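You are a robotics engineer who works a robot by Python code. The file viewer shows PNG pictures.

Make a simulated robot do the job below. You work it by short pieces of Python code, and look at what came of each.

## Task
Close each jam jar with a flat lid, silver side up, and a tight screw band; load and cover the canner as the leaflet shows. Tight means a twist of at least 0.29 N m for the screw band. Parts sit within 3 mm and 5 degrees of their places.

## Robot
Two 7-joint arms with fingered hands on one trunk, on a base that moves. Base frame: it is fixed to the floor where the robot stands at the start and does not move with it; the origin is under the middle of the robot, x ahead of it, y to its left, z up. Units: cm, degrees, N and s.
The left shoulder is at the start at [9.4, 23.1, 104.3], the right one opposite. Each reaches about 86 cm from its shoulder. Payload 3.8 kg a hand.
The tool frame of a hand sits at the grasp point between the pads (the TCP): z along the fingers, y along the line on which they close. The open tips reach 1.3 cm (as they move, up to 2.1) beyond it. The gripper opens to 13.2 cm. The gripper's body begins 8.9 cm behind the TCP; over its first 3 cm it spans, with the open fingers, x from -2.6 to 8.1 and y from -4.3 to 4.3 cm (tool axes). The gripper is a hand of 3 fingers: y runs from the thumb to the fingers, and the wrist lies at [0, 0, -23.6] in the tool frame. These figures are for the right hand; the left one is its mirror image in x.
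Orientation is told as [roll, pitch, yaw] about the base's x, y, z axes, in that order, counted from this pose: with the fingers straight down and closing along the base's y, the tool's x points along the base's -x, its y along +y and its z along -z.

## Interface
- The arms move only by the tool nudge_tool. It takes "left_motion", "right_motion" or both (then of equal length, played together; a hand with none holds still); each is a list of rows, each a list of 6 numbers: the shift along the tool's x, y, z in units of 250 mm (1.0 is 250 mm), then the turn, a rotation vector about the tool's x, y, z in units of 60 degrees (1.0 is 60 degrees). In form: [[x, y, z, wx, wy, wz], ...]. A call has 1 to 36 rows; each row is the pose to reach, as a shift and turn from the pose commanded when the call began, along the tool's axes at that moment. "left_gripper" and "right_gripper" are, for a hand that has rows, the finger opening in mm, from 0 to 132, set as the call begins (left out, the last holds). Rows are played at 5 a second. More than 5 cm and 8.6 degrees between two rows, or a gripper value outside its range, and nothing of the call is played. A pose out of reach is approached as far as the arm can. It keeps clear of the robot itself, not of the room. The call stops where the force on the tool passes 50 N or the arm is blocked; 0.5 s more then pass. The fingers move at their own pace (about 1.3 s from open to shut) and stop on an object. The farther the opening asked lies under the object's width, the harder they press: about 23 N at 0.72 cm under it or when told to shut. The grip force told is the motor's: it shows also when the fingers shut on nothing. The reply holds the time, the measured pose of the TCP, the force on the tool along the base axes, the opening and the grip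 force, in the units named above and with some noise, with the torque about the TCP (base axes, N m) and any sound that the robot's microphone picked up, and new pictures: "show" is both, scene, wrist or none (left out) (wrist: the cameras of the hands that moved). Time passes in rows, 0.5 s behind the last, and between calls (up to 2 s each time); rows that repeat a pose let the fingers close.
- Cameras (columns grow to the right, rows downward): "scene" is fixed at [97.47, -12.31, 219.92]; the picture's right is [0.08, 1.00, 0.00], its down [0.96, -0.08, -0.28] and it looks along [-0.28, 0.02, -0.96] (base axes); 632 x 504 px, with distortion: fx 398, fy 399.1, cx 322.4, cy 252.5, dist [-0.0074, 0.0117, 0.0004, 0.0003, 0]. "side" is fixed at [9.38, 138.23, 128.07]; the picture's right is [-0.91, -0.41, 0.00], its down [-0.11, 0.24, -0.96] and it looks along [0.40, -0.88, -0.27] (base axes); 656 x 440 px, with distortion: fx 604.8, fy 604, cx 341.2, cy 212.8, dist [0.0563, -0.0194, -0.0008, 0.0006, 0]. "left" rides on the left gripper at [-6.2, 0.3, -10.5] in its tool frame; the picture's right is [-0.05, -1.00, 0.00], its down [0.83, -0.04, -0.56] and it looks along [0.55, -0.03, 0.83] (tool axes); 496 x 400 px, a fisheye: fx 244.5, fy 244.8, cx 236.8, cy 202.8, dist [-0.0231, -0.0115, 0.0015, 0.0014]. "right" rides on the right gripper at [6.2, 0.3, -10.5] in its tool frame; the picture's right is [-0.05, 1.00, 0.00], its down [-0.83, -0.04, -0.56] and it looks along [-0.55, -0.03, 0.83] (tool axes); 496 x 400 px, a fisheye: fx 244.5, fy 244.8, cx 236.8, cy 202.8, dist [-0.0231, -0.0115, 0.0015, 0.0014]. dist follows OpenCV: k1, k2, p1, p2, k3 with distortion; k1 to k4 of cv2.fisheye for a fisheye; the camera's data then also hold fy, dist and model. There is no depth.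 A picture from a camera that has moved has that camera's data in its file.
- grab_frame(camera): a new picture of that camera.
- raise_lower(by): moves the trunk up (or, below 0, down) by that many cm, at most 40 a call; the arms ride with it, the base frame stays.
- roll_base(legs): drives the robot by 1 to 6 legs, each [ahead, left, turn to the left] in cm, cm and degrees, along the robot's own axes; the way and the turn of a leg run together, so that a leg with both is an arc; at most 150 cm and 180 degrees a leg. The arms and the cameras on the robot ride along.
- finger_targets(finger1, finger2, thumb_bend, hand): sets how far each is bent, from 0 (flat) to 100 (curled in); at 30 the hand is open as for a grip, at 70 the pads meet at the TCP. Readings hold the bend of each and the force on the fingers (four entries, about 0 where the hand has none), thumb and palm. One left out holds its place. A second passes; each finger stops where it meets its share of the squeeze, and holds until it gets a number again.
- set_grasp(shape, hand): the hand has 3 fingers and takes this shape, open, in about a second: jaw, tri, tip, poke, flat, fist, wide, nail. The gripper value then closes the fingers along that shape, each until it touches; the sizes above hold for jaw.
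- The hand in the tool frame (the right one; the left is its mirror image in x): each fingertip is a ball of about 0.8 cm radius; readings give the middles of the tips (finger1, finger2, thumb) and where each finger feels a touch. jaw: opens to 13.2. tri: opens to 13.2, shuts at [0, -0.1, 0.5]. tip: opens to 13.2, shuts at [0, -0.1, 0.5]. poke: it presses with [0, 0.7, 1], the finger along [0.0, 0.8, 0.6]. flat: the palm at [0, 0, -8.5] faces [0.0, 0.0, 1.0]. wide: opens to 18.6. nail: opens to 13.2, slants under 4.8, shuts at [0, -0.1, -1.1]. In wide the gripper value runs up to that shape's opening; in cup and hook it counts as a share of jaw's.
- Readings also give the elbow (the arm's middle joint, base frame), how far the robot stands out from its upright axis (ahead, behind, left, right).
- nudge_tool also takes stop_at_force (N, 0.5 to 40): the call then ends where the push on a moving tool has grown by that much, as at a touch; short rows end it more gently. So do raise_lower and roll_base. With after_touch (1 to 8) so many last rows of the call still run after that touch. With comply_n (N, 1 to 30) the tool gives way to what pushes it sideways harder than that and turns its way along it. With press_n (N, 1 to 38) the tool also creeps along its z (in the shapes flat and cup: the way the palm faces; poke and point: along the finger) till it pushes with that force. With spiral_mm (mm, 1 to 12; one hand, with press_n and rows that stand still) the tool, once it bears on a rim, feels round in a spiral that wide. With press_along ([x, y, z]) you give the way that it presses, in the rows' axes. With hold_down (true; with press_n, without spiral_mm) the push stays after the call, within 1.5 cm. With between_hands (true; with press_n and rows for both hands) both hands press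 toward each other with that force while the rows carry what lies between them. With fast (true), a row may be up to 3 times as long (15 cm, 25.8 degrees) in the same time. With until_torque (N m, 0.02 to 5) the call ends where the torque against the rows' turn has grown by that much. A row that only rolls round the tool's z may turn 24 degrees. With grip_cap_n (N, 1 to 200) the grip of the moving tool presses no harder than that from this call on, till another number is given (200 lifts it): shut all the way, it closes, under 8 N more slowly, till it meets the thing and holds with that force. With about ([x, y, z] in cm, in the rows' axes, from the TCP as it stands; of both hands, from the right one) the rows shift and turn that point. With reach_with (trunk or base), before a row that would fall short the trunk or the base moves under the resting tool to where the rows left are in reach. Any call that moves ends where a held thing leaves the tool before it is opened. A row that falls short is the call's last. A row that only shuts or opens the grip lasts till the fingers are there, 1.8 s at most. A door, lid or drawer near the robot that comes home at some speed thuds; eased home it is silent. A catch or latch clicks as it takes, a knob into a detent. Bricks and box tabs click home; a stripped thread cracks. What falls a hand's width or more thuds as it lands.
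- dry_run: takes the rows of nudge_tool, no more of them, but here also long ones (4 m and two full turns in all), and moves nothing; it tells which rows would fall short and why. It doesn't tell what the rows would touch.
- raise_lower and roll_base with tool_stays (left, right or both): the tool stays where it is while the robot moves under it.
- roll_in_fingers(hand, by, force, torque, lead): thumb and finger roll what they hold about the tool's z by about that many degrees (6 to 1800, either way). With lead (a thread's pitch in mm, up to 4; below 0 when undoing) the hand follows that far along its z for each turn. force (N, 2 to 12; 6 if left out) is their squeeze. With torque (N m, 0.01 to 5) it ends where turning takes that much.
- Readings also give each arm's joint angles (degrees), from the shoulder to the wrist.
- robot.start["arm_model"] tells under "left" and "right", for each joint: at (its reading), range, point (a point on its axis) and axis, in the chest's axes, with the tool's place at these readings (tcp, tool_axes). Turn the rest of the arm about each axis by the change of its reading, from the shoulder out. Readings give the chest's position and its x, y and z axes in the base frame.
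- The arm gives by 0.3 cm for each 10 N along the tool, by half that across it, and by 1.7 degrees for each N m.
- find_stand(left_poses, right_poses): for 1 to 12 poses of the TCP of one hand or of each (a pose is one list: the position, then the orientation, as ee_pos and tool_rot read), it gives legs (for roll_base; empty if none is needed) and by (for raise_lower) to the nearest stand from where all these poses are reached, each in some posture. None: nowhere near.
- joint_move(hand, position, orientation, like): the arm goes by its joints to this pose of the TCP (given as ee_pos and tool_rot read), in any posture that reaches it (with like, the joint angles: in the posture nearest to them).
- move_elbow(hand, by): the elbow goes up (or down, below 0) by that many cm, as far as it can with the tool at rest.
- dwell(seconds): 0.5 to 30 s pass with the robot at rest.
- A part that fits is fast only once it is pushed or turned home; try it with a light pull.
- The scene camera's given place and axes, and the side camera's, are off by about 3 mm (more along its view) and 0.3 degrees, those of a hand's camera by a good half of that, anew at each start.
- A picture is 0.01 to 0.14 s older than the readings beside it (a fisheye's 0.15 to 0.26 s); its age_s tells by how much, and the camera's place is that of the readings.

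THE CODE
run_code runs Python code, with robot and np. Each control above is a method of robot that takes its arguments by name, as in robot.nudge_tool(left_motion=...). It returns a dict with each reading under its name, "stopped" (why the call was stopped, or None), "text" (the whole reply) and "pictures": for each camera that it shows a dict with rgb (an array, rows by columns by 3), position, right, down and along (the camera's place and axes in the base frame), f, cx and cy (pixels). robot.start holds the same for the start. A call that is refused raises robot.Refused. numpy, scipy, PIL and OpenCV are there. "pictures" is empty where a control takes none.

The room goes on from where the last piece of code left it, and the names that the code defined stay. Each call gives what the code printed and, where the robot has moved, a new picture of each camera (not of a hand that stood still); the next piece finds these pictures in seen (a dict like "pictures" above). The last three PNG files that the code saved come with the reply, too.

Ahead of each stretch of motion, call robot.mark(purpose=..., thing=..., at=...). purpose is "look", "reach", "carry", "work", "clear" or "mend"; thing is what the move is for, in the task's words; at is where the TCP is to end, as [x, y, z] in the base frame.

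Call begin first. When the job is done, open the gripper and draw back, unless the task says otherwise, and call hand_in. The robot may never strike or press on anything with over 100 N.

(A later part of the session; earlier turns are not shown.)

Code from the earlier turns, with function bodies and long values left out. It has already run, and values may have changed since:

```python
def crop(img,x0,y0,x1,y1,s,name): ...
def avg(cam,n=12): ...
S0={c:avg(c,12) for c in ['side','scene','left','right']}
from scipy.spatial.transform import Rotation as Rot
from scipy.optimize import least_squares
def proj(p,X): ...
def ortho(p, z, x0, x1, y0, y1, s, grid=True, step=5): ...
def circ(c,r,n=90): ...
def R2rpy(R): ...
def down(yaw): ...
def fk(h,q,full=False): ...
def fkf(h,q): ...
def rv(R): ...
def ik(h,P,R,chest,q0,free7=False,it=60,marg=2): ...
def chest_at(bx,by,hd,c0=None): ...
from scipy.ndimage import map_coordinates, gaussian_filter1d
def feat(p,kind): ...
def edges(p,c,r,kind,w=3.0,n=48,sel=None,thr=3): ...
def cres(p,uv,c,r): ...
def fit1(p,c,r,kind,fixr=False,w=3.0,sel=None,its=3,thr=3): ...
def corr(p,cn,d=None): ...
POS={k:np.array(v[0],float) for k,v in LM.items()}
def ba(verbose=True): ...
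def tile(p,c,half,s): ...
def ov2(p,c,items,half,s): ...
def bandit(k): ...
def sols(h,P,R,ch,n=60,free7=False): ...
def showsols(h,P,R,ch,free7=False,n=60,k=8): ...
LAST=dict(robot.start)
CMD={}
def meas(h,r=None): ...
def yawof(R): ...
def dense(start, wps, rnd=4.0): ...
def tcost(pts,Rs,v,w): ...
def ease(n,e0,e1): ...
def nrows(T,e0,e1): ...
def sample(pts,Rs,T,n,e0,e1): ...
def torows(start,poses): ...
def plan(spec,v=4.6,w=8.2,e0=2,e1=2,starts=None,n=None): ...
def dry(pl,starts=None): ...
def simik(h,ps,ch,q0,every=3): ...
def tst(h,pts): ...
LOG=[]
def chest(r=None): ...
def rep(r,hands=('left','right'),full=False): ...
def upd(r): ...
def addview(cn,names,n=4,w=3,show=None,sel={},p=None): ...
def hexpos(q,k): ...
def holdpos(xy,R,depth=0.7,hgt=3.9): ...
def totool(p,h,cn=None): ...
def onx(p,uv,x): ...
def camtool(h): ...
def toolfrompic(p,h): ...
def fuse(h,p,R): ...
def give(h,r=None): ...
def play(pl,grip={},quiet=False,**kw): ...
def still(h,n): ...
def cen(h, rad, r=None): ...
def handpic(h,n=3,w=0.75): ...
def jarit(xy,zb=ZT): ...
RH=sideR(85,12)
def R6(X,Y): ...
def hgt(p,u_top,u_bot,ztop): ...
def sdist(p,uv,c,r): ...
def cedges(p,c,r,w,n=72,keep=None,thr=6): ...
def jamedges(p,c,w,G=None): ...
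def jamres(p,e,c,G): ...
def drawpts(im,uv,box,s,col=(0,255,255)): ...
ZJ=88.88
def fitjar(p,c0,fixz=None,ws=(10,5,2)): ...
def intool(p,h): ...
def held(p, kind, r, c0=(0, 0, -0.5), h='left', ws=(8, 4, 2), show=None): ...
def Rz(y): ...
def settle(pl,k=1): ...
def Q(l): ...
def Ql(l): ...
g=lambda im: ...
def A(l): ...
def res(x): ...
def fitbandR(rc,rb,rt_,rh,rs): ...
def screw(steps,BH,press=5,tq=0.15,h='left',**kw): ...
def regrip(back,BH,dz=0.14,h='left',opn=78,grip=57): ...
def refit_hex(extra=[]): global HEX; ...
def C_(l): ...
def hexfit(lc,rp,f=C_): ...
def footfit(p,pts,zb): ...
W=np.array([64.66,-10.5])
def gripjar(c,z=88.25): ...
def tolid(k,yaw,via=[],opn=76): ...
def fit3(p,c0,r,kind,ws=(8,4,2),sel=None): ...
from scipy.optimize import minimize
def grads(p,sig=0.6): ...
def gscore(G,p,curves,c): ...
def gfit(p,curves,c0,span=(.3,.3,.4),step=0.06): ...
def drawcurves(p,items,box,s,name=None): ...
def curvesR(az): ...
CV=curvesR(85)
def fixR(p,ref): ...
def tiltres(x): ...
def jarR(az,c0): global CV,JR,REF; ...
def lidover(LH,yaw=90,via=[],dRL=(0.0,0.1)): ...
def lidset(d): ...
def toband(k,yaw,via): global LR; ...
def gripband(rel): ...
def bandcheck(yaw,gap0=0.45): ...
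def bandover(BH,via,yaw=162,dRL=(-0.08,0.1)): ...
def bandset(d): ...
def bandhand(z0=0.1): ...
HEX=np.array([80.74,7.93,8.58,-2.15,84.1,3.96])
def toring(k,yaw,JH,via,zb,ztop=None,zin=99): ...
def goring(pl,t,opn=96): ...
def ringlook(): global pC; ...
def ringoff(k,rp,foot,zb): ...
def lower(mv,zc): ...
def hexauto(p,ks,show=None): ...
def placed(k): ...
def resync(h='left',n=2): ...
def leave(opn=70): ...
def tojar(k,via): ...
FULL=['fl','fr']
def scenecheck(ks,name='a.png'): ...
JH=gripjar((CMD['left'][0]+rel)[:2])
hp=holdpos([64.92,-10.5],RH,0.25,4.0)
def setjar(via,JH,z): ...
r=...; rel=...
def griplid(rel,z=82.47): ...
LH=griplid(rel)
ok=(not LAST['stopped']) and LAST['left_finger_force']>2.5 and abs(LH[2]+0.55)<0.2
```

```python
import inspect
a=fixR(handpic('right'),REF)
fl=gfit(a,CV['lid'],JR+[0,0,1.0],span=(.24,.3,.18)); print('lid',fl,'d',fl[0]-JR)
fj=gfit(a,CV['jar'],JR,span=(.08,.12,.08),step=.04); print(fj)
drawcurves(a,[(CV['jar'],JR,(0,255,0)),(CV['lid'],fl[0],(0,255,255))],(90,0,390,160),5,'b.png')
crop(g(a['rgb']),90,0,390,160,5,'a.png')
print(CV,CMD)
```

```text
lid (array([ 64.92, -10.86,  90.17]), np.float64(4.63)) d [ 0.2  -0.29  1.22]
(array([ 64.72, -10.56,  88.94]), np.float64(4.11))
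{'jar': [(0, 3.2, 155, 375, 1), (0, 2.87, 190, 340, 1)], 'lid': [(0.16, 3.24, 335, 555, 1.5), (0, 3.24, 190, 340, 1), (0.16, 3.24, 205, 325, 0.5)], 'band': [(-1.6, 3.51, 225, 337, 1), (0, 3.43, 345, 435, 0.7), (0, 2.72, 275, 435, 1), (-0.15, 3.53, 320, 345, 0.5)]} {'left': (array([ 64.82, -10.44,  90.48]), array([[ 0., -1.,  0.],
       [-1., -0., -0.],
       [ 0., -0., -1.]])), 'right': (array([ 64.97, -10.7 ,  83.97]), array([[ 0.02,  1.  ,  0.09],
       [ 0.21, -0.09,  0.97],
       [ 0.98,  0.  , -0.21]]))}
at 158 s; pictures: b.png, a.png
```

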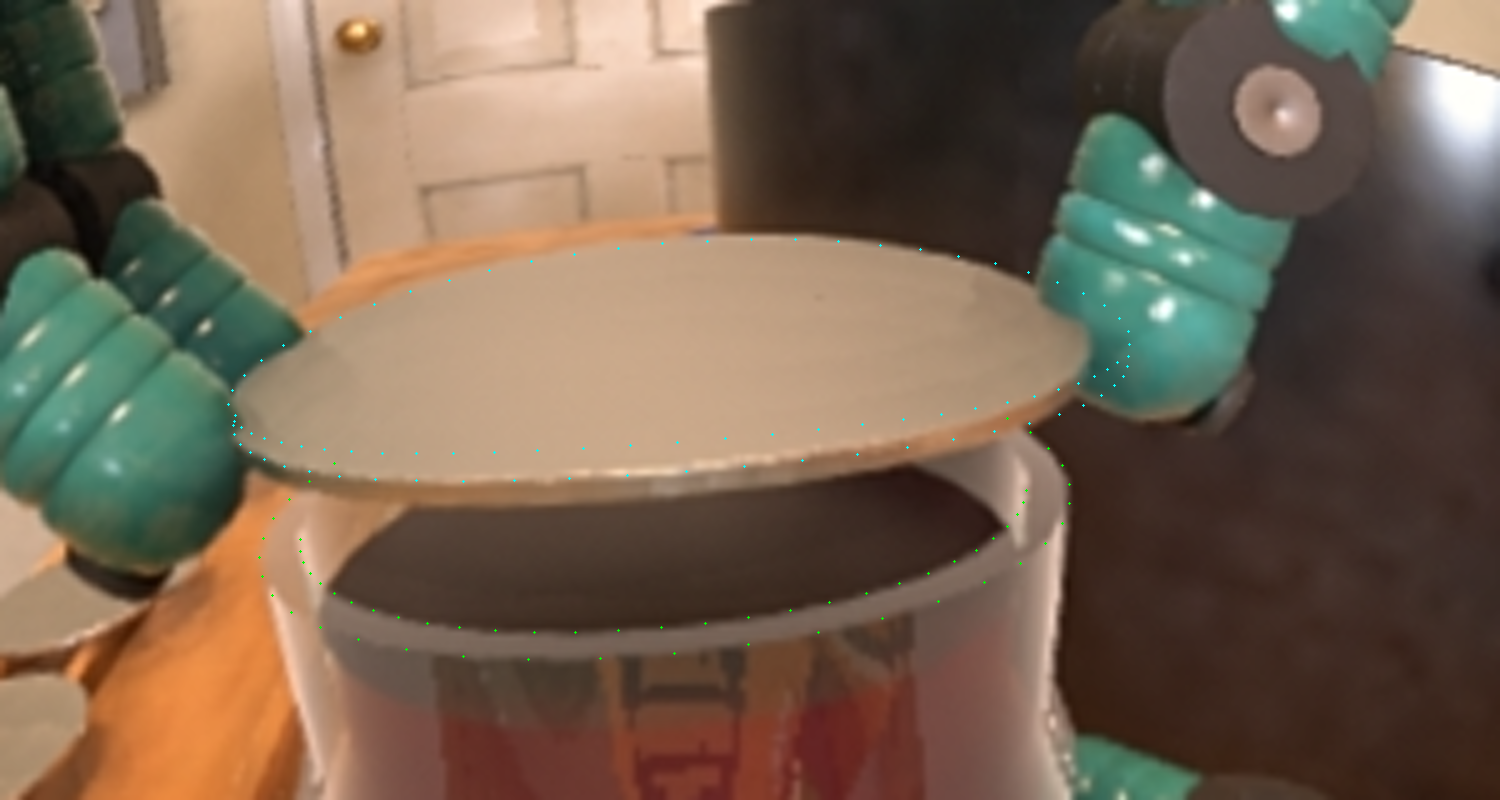

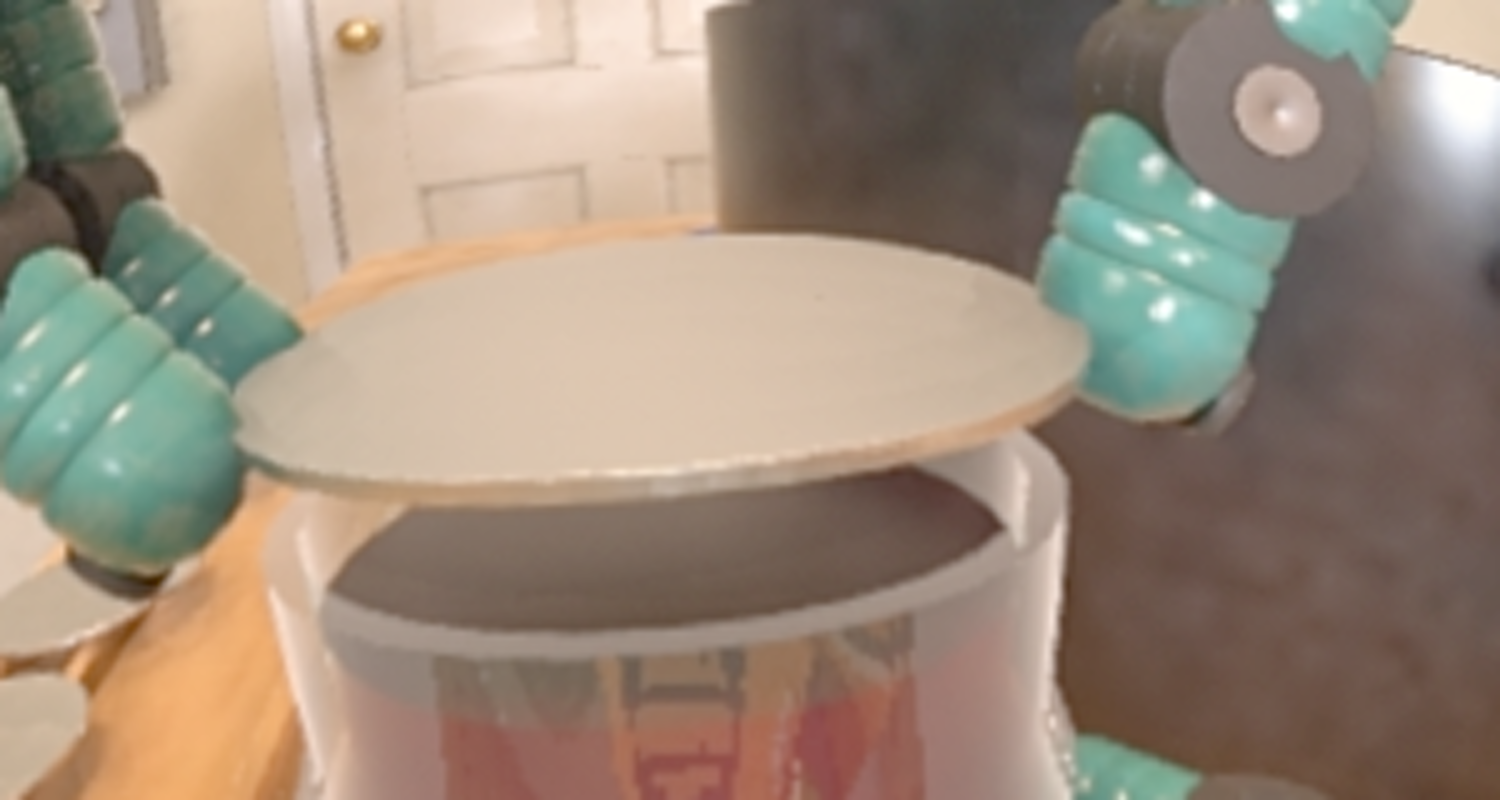

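```python
P5=np.array([(300,340),(400,295),(500,265),(600,245),(700,235),(780,233),(880,242),(960,262),(1035,292),(1088,345),(1050,392),(950,425),(850,447),(750,463),(650,473),(550,480),(450,481),(350,472),(280,452),(235,410)],float)
uv=(P5+0.5)/5-0.5+[90,0]
def tcirc(x,r,n=720):
    a_=np.linspace(0,2*np.pi,n,endpoint=False); Rm=Rot.from_rotvec(np.radians([x[3],x[4],0])).as_matrix()
    return x[:3]+(Rm@np.stack([r*np.cos(a_),r*np.sin(a_),0*a_])).T
def tres(x,p,uv,r):
    q=proj(p,tcirc(x,r,3000)); d=uv[:,None]-q[None]; i=np.argmin((d**2).sum(2),1); t=q[(i+1)%len(q)]-q[i-1]; t/=np.linalg.norm(t,axis=1)[:,None]; e=uv-q[i]
    return e[:,0]*t[:,1]-e[:,1]*t[:,0]
s=least_squares(lambda x:tres(x,a,uv,3.24),np.r_[JR+[0,0,1.15],0,0],diff_step=None,x_scale=[1,1,1,10,10]); print(s.x-np.r_[JR,0,0],np.abs(s.fun).mean())
s2=least_squares(lambda x:tres(np.r_[x,0,0],a,uv,3.24),JR+[0,0,1.15]); print(s2.x-JR,np.abs(s2.fun).mean())
pL=handpic('left',w=1.0); print(held(pL,'lid',3.27,show='a.png'))
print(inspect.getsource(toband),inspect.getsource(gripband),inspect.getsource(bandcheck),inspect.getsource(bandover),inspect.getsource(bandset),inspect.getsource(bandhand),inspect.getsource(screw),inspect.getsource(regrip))
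```

```text
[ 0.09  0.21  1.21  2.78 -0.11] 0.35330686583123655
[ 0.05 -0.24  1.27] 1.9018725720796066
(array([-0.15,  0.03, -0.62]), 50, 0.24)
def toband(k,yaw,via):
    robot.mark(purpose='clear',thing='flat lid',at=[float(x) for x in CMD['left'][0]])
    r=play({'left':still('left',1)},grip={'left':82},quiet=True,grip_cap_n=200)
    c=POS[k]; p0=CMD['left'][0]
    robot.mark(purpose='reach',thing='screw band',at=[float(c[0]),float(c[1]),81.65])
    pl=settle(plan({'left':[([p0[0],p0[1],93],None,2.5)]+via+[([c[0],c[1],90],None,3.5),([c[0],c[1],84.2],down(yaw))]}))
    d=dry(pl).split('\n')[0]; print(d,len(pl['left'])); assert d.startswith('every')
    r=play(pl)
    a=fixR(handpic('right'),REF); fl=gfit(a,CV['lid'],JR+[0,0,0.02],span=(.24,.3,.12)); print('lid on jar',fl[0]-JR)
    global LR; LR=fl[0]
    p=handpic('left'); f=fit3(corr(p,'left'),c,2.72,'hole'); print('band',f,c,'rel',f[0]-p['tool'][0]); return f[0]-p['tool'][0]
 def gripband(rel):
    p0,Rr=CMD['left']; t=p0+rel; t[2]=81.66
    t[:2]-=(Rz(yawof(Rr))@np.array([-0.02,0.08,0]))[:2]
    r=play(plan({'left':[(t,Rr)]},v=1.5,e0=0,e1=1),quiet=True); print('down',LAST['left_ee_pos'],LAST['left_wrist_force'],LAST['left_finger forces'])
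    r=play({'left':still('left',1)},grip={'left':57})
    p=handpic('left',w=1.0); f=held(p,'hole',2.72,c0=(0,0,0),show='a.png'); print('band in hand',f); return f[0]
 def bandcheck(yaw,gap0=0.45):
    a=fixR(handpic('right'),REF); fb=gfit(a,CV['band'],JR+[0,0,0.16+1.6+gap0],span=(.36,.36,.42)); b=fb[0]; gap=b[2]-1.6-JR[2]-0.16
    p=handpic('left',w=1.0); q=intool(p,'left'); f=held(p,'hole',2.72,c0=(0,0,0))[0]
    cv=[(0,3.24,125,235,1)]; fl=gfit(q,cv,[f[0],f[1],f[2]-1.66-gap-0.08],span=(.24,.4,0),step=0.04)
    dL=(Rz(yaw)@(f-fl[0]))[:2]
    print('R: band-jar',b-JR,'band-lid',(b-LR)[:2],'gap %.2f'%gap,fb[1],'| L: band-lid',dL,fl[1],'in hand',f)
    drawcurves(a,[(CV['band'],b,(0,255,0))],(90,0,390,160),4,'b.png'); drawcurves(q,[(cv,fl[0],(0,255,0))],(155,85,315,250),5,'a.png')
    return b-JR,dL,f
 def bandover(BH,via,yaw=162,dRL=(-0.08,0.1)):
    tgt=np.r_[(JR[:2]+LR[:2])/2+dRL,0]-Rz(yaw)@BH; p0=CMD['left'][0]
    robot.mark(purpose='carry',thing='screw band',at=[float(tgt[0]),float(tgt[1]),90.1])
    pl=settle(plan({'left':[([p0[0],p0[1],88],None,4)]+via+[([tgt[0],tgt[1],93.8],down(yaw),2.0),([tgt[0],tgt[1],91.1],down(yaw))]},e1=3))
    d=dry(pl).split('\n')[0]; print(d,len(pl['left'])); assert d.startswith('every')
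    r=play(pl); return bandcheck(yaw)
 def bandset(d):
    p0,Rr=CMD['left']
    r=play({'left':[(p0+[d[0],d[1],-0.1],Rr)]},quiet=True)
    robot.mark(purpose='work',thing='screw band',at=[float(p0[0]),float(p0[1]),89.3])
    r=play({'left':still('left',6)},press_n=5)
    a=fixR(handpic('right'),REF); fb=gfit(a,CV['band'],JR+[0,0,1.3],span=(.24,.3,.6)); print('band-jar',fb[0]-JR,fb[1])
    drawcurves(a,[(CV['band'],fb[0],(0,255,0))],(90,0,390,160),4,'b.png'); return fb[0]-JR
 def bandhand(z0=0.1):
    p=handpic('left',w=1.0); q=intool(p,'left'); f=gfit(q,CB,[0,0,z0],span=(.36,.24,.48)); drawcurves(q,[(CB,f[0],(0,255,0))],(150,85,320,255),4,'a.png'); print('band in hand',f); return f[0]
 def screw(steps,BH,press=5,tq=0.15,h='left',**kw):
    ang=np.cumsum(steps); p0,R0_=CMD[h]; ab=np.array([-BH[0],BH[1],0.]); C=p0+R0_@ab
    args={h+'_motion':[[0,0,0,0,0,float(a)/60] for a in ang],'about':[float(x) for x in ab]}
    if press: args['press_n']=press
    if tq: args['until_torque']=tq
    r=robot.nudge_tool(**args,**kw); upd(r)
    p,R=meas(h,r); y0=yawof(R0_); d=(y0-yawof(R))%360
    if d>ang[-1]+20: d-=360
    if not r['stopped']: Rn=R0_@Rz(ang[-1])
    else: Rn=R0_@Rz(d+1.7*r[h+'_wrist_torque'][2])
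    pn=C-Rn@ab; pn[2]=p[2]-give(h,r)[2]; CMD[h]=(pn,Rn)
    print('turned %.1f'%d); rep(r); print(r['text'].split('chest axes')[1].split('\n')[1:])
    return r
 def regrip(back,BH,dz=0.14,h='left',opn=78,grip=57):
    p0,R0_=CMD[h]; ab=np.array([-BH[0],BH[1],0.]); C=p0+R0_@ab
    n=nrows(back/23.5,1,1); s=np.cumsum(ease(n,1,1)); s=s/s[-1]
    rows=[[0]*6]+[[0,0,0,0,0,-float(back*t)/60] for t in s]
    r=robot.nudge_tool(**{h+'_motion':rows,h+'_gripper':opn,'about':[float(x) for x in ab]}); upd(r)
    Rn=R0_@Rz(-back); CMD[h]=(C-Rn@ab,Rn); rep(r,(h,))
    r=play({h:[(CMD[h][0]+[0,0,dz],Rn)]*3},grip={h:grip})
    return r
at 158 s; pictures: a.png
```

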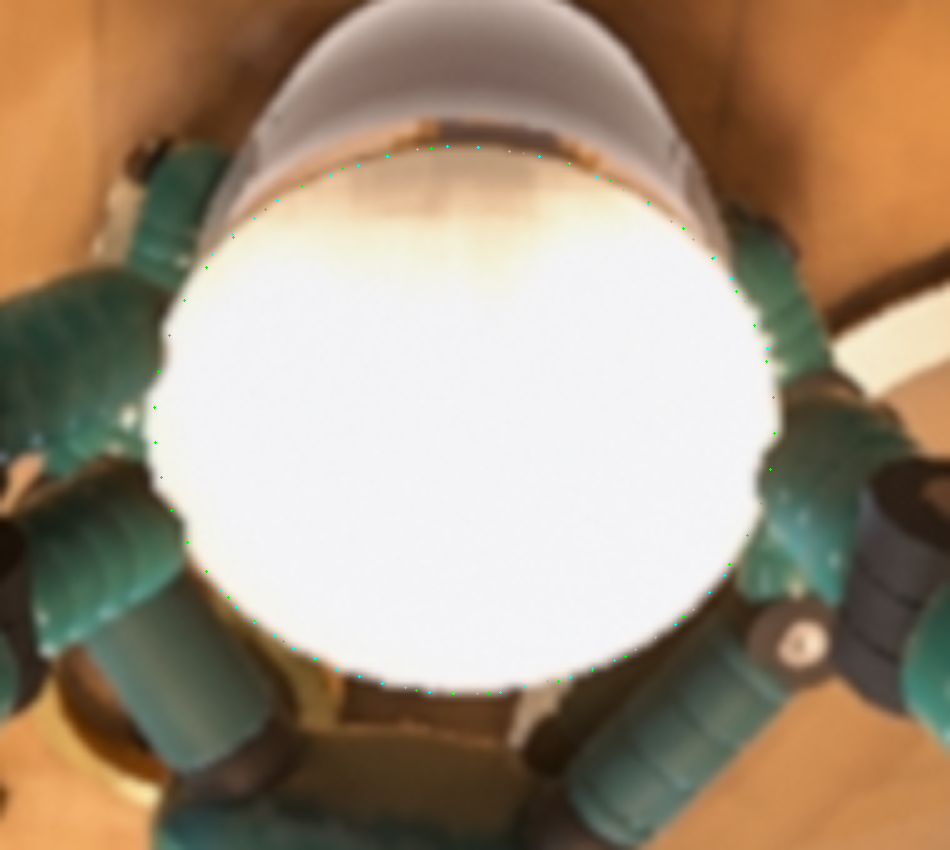

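```python
qL=intool(pL,'left'); fL=held(pL,'lid',3.27)[0]
uvL=edges(qL,fL,3.27,'lid',2,n=72,sel=(lambda a_:not(55<a_<125 or 245<a_<295)),thr=1.5)
for r_ in(3.24,3.27,3.3):
    s=least_squares(lambda x:tres(x,qL,uvL,r_),np.r_[fL,0,0],x_scale=[1,1,1,10,10],loss='cauchy',f_scale=.3); print(r_,s.x,np.abs(s.fun).mean())
    s=least_squares(lambda x:tres(np.r_[x,0,-2.8],qL,uvL,r_),fL,loss='cauchy',f_scale=.3); print('  fixed tilt',s.x,np.abs(s.fun).mean())
# right camera width check on the jar rim
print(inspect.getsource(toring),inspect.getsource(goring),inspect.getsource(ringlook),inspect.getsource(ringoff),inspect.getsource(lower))
```

```text
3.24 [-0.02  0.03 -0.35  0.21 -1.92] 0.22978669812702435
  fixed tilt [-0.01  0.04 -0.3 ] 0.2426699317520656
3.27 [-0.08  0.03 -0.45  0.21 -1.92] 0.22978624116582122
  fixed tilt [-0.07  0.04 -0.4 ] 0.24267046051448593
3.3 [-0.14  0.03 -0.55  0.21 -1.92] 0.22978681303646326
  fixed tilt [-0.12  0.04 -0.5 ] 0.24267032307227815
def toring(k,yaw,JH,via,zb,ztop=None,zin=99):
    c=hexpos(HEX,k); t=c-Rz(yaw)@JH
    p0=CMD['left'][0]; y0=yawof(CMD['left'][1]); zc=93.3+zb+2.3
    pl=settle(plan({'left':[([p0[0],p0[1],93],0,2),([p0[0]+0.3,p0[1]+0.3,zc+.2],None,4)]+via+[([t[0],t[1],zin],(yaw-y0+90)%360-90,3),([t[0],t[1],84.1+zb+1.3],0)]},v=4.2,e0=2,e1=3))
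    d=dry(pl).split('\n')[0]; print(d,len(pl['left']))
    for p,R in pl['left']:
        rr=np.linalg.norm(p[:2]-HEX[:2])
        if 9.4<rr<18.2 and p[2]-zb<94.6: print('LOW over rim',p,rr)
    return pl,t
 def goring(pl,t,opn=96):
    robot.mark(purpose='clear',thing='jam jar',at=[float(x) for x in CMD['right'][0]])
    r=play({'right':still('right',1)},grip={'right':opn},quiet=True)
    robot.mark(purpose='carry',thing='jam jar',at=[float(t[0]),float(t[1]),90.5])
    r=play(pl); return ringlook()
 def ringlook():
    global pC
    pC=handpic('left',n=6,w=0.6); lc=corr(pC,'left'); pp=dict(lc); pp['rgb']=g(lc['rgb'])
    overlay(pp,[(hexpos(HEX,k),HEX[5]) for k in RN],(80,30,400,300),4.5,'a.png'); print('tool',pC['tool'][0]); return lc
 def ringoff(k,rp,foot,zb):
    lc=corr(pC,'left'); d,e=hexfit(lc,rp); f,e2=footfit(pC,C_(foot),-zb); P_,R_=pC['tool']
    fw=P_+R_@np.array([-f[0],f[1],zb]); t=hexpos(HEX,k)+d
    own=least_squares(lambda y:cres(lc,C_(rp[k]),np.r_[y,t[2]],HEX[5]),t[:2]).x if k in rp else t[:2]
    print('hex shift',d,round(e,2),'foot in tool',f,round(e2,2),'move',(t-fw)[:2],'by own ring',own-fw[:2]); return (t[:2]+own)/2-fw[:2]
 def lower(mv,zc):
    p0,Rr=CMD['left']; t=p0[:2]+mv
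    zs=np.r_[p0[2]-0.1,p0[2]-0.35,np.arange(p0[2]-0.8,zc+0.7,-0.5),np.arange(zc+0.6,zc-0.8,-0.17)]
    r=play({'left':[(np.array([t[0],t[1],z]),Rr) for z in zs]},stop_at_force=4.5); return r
at 158 s; pictures: none, as the robot has not moved
```

```python
robot.mark(purpose='carry',thing='flat lid',at=[64.75,-10.5,89.45])
d=lidset([-0.07,-0.06,-1.03])
a=fixR(handpic('right'),REF); crop(g(a['rgb']),90,0,390,160,5,'a.png')
```

```text
t 159.3 stopped: None
  L [ 64.89 -10.47  89.46] [0.0, 0.3, 90.3] err [0.14 0.03 0.01] [-0.3  0.   0.3] F [-0.7, -1.1, 1.5] T [-0.01, 0.04, -0.06]
    open 5.93 grip 3.9 ff [1.9, 2.1] [3.3, 0.0] tips [[-1.21, 3.85, 0.53], [1.18, 3.8, 0.47], [-0.06, -3.79, 0.46]] q [146, 43, -92, 103, -65, 79, 87] elb [61, 19, 118]
   * left_touch : [[-1.03, 3.2, 0.41], [0.91, 3.2, 0.55], [0.08, -3.1, 0.33]]
   * right_touch : [[1.07, 3.05, 0.51], [-1.23, 3.19, 0.47], [0.03, -3.72, 0.41]]
   * left joints allow a turn about the tool's z of : [260.0, -100.0]
lid (array([ 64.74, -10.59,  88.95]), np.float64(6.04)) d [ 0.02 -0.02  0.01]
at 159 s; pictures: scene, left, side, b.png, a.png
```

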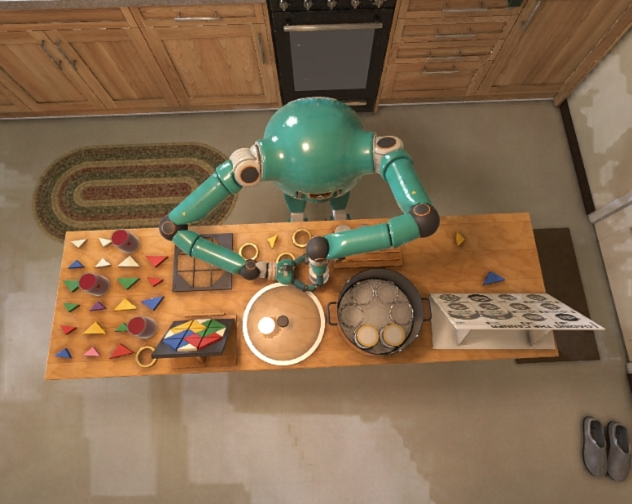

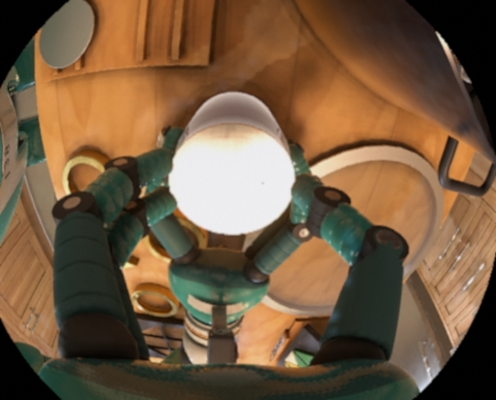

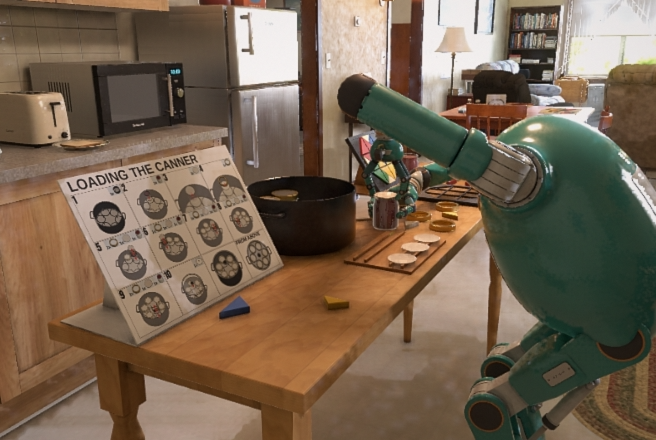

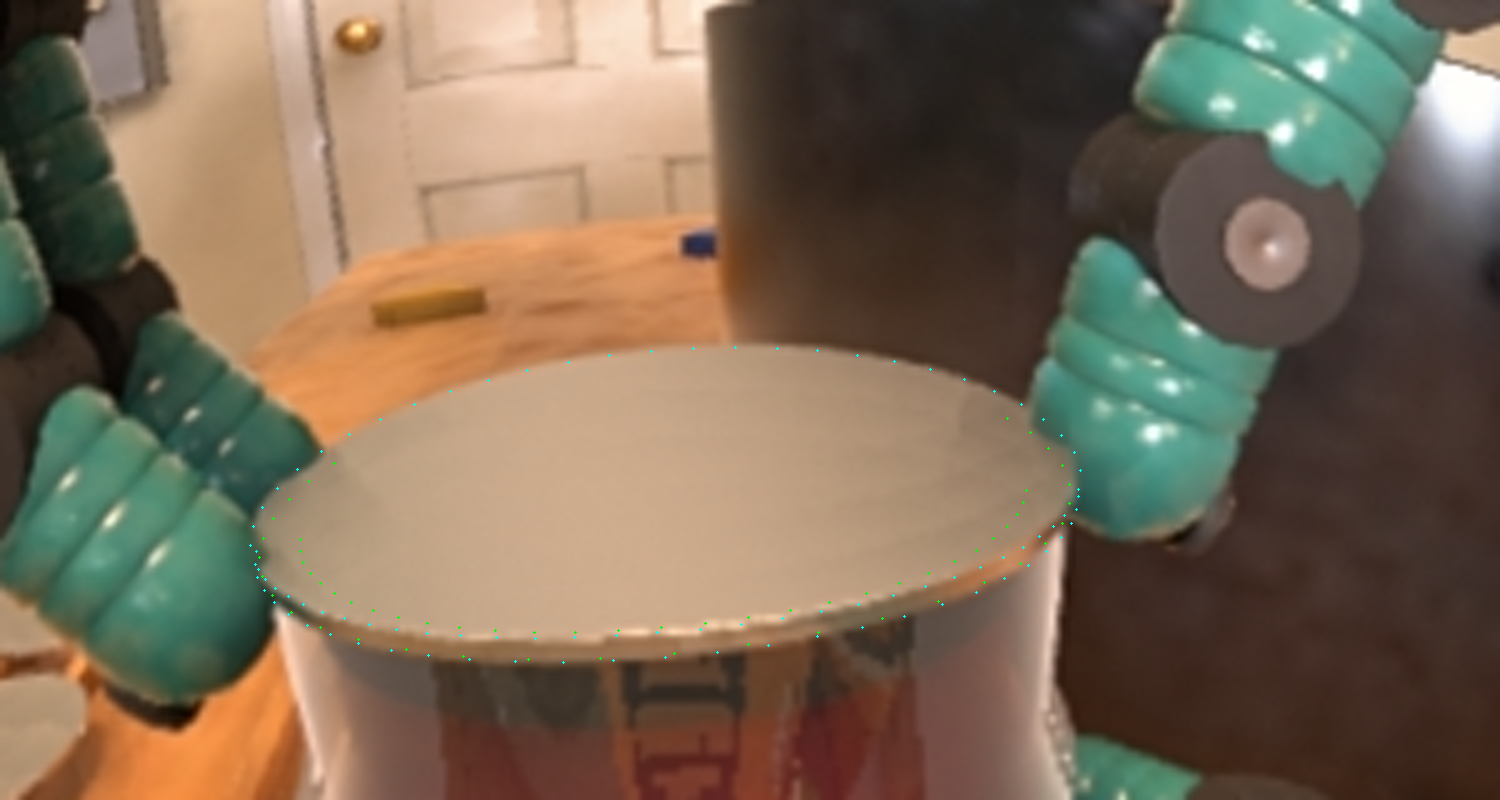

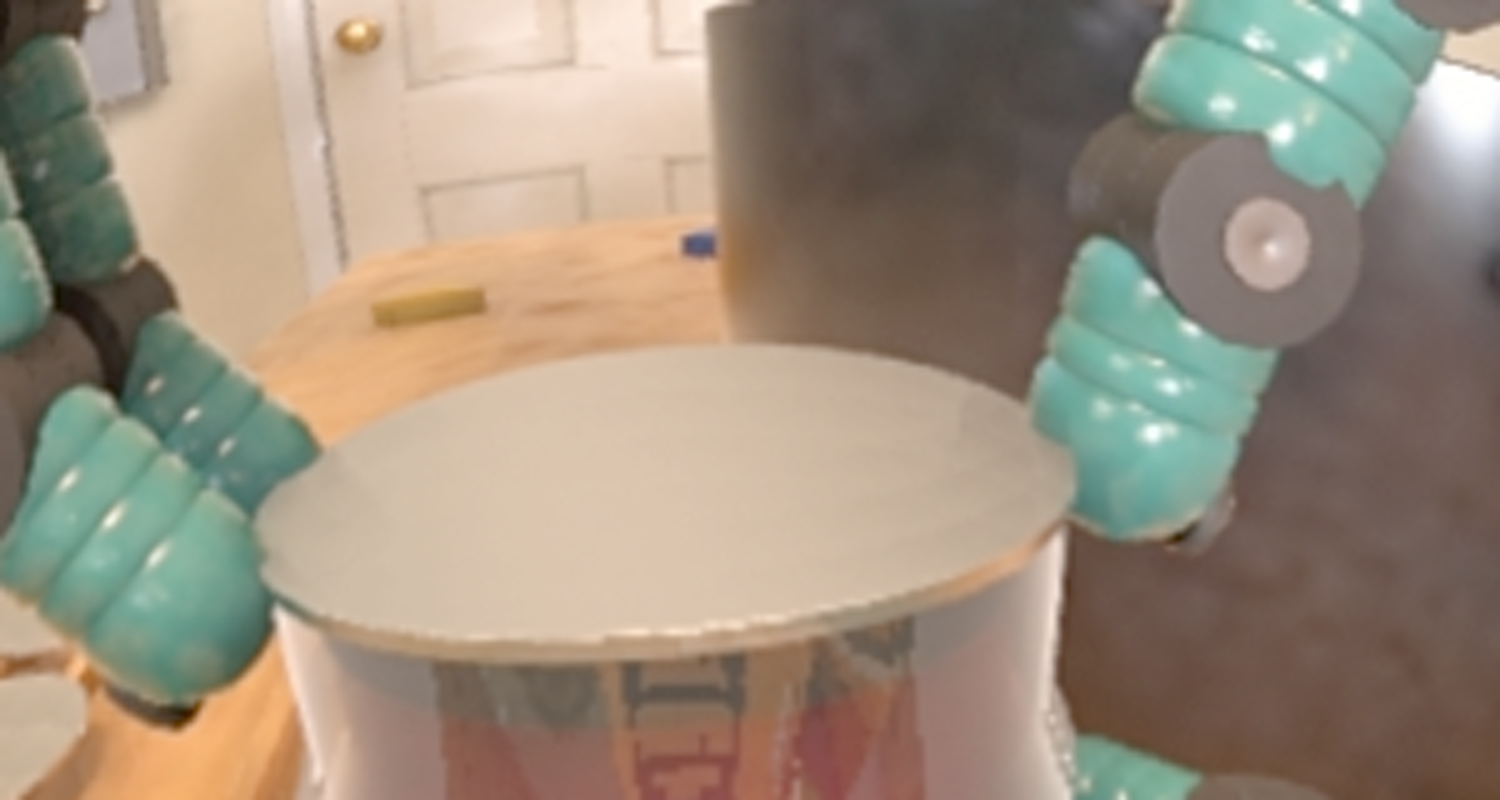

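```python
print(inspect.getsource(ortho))
pS=corr(avg('scene',6),'scene')
p0_=corr(S0['scene'],'scene') if isinstance(S0,dict) else None
print(type(S0), S0.keys() if isinstance(S0,dict) else None)
for yaw in(30,60,75,90):
    c=POS['B3']; p0=CMD['left'][0]
    pl=settle(plan({'left':[([p0[0],p0[1],93],None,2.5),([c[0],c[1],91],None,3.5),([c[0],c[1],81.66],down(yaw))]}))
    print(yaw,dry(pl).split('\n')[:3])
crop(pS['rgb'],230,205,350,300,9,'a.png')
crop(S0['scene']['rgb'],230,205,350,300,9,'b.png')
```

```text
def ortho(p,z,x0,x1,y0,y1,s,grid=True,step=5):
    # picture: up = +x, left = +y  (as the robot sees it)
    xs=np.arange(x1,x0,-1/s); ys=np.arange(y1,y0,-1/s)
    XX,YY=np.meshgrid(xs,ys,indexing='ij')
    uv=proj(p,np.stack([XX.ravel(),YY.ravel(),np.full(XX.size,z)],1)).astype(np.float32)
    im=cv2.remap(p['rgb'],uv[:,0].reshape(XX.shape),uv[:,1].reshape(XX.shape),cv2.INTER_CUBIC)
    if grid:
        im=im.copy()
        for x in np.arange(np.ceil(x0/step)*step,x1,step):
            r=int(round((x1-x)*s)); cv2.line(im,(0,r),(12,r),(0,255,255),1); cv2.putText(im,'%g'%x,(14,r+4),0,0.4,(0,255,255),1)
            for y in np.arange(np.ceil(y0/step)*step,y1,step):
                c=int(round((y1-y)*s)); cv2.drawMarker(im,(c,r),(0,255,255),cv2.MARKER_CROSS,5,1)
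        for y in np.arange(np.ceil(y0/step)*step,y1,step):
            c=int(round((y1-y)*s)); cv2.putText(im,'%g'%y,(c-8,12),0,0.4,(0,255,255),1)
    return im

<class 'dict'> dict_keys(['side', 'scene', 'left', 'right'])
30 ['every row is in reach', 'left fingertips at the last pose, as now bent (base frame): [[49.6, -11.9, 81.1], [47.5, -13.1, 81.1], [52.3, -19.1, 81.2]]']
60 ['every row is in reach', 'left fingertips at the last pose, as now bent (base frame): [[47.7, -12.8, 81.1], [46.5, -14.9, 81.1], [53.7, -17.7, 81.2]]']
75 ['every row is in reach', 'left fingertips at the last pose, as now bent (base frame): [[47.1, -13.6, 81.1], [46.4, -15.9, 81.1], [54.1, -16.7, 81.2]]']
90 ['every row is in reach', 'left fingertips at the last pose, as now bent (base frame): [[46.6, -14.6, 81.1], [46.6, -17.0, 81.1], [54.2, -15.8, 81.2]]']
at 159 s; pictures: scene, side, a.png, b.png
```

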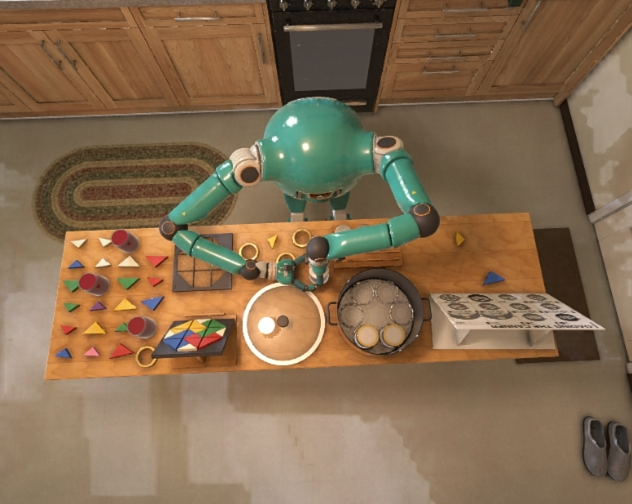

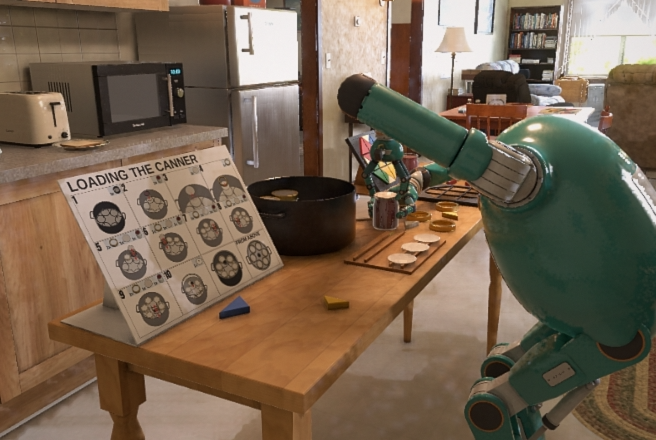

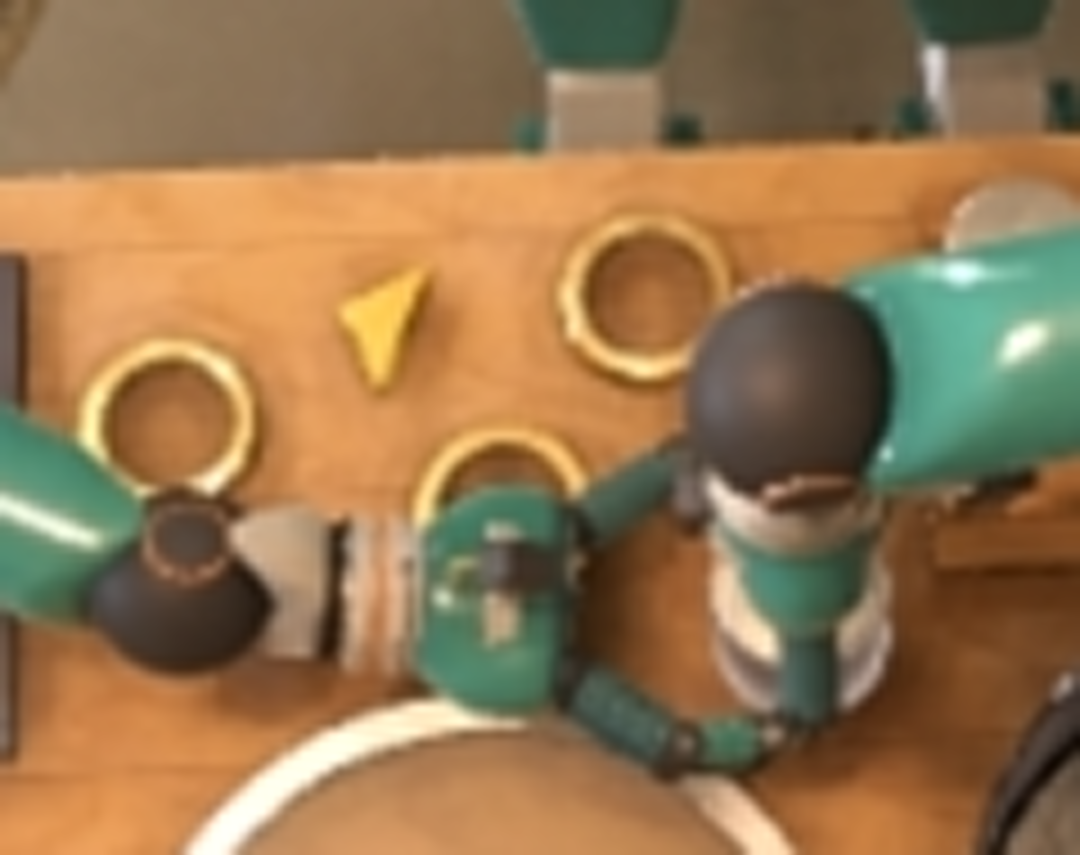

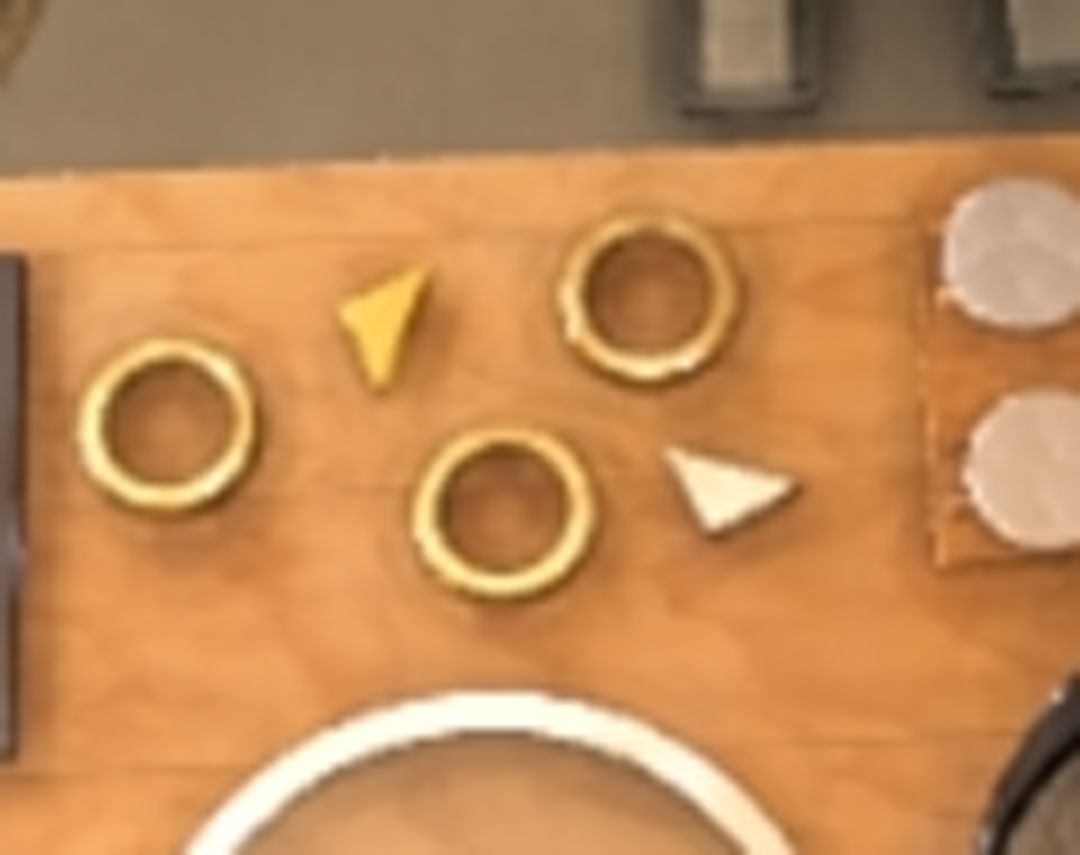

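```python
rel=toband('B3',55,[])
```

```text
every row is in reach 8
t 162.5 stopped: None
  L [ 50.5  -15.55  84.25] [0.2, 0.3, 55.3] err [0.17 0.18 0.05] [-0.1  0.3  0.3] F [0.3, -0.2, 0.2] T [-0.02, 0.0, 0.0]
    open 7.95 grip 0.0 ff [0.0, 0.0] [0.1, 0.1] tips [[-1.19, 4.88, 0.51], [1.15, 4.76, 0.51], [-0.04, -5.02, 0.36]] q [146, 30, -88, 120, -71, 71, 82] elb [61, 11, 117]
   * right_touch : [[1.09, 3.17, 0.54], [-1.25, 3.27, 0.58], [0.02, -3.7, 0.4]]
   * left joints allow a turn about the tool's z of : [260.0, -100.0]
lid on jar [ 0.03 -0.03  0.01]
band (array([ 50.44, -15.68,  81.69]), 72, 0.1) [ 50.33 -15.73  81.47] rel [ 0.05  0.03 -2.54]
at 163 s; pictures: scene, left, side
```

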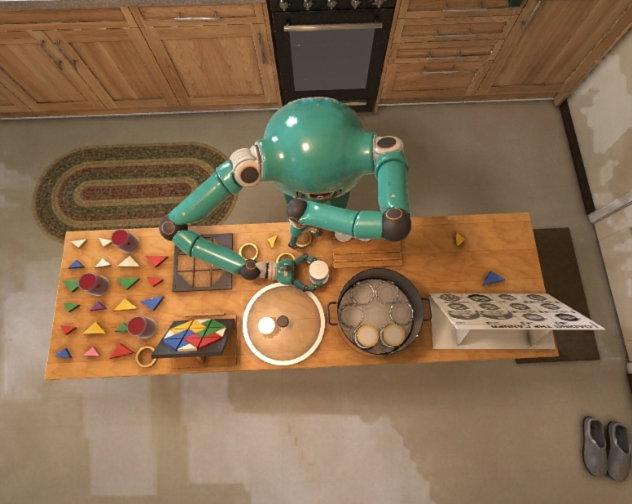

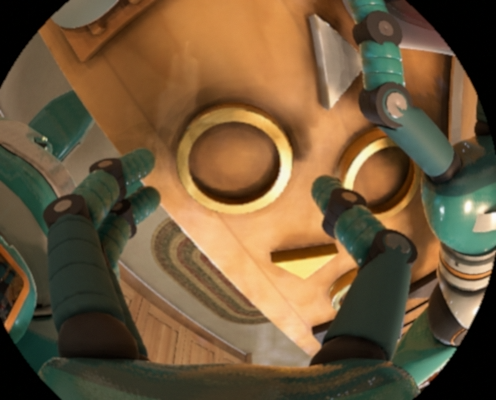

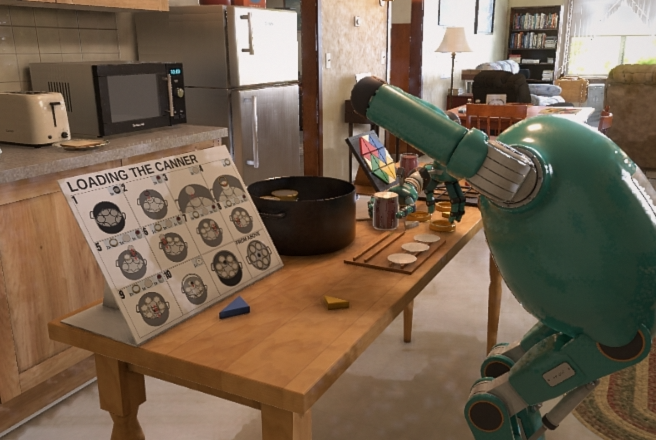

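```python
BH=gripband(rel)
```

```text
down [50.4, -15.72, 81.71] [-0.3, 0.4, 0.0] [0.0, 0.1, 0.1, 0.0, 0.0, 0.0]
t 164.5 stopped: None
  L [ 50.4  -15.73  81.71] [0.2, 0.3, 55.4] err [-0.07 -0.03  0.04] [-0.1  0.3  0.3] F [0.5, 0.2, 0.2] T [0.02, -0.04, 0.03]
    open 6.3 grip 20.4 ff [11.3, 10.9] [22.3, 0.0] tips [[-1.3, 4.11, 0.45], [1.18, 4.13, 0.44], [0.04, -3.85, 0.43]] q [144, 28, -90, 120, -74, 69, 83] elb [61, 10, 115]
   * left_mean force : [-0.2, -0.16, 0.02]
   * left_touch : [[-0.89, 3.59, 0.52], [0.97, 3.64, 0.5], [0.01, -3.36, 0.34]]
   * right_mean force : [0.35, -0.19, 0.04]
   * right_touch : [[1.09, 3.07, 0.5], [-1.19, 3.07, 0.52], [-0.04, -3.72, 0.35]]
   * left joints allow a turn about the tool's z of : [260.0, -100.0]
band in hand (array([0.04, 0.12, 0.19]), 72, 0.25)
at 165 s; pictures: scene, left, side, a.png
```

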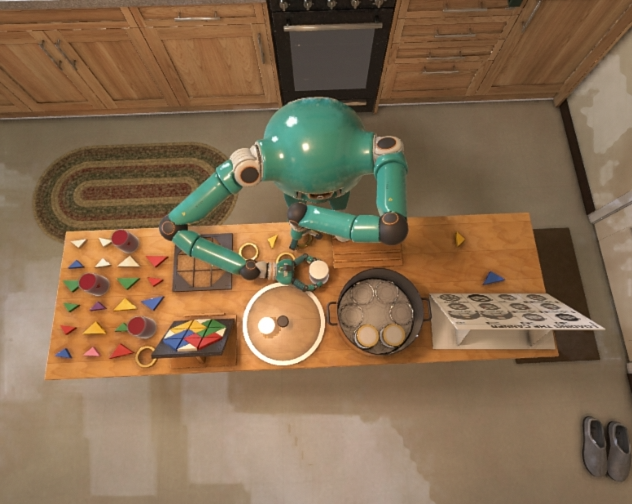

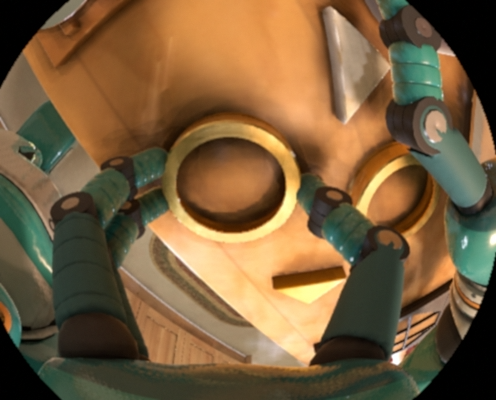

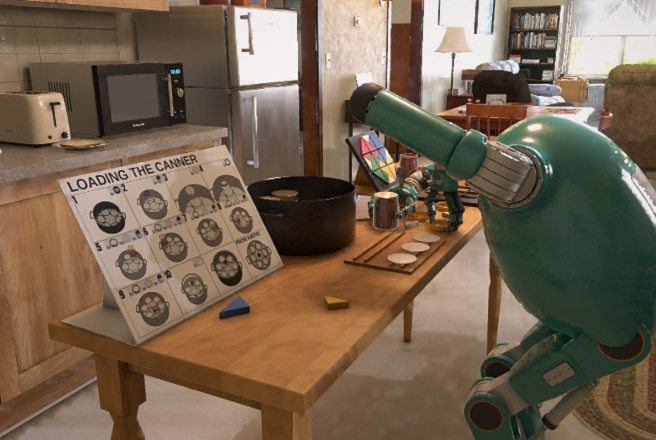

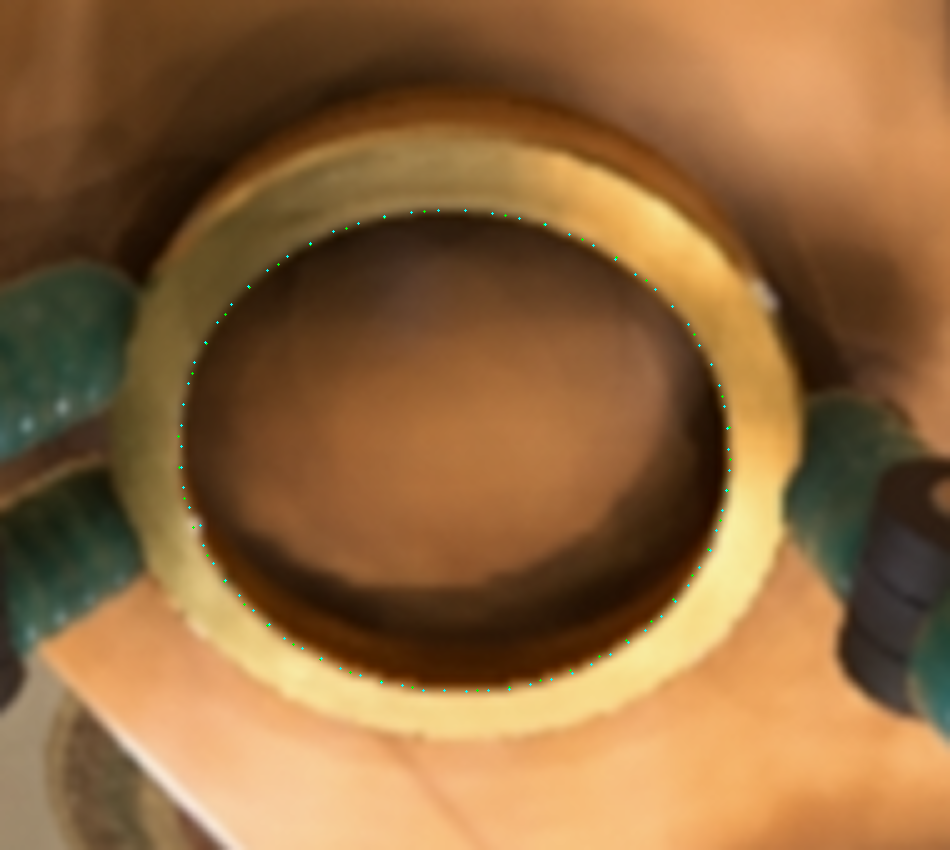

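```python
def bandtilt():
    p=handpic('left',w=1.0); q=intool(p,'left'); f=held(p,'hole',2.72,c0=(0,0,0))[0]
    uv=edges(q,f,2.72,'hole',2,n=72,thr=1.5)
    s=least_squares(lambda x:tres(x,q,uv,2.72),np.r_[f,0,0],x_scale=[1,1,1,10,10],loss='cauchy',f_scale=.3); print('band level fit',f,'tilt fit',s.x,round(np.abs(s.fun).mean(),2)); return s.x
bt=bandtilt()
```

```text
band level fit [0.04 0.12 0.19] tilt fit [ 0.03  0.13  0.18 -1.44  0.41] 0.13
at 165 s; pictures: none, as the robot has not moved
```

```python
o=bandover(BH,[([53.5,-14.6,93.3],None,3)],dRL=(-0.12,0.14))
```

```text
every row is in reach 18
t 168.4 stopped: None
  L [ 64.8  -10.45  91.1 ] [-0.1, 0.0, 161.8] err [ 0.11 -0.11  0.  ] [ 0.1 -0.  -0.2] F [-0.2, -1.0, 0.0] T [-0.01, 0.01, 0.0]
    open 6.3 grip 18.5 ff [9.9, 9.6] [19.3, 0.0] tips [[-1.3, 4.11, 0.45], [1.18, 4.13, 0.44], [0.04, -3.85, 0.43]] q [150, 44, -95, 103, -61, 78, 156] elb [59, 18, 120]
   * left_touch : [[-0.83, 3.59, 0.45], [0.9, 3.61, 0.48], [-0.01, -3.4, 0.32]]
   * right_touch : [[1.06, 3.16, 0.61], [-1.2, 3.22, 0.48], [-0.03, -3.79, 0.41]]
   * left joints allow a turn about the tool's z of : [330.0, -30.0]
R: band-jar [ 0.04 -0.35  2.2 ] band-lid [ 0.02 -0.33] gap 0.44 5.36 | L: band-lid [-0.08 -0.06] 1.94 in hand [0.05 0.1  0.19]
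at 168 s; pictures: scene, left, side, b.png, a.png
```

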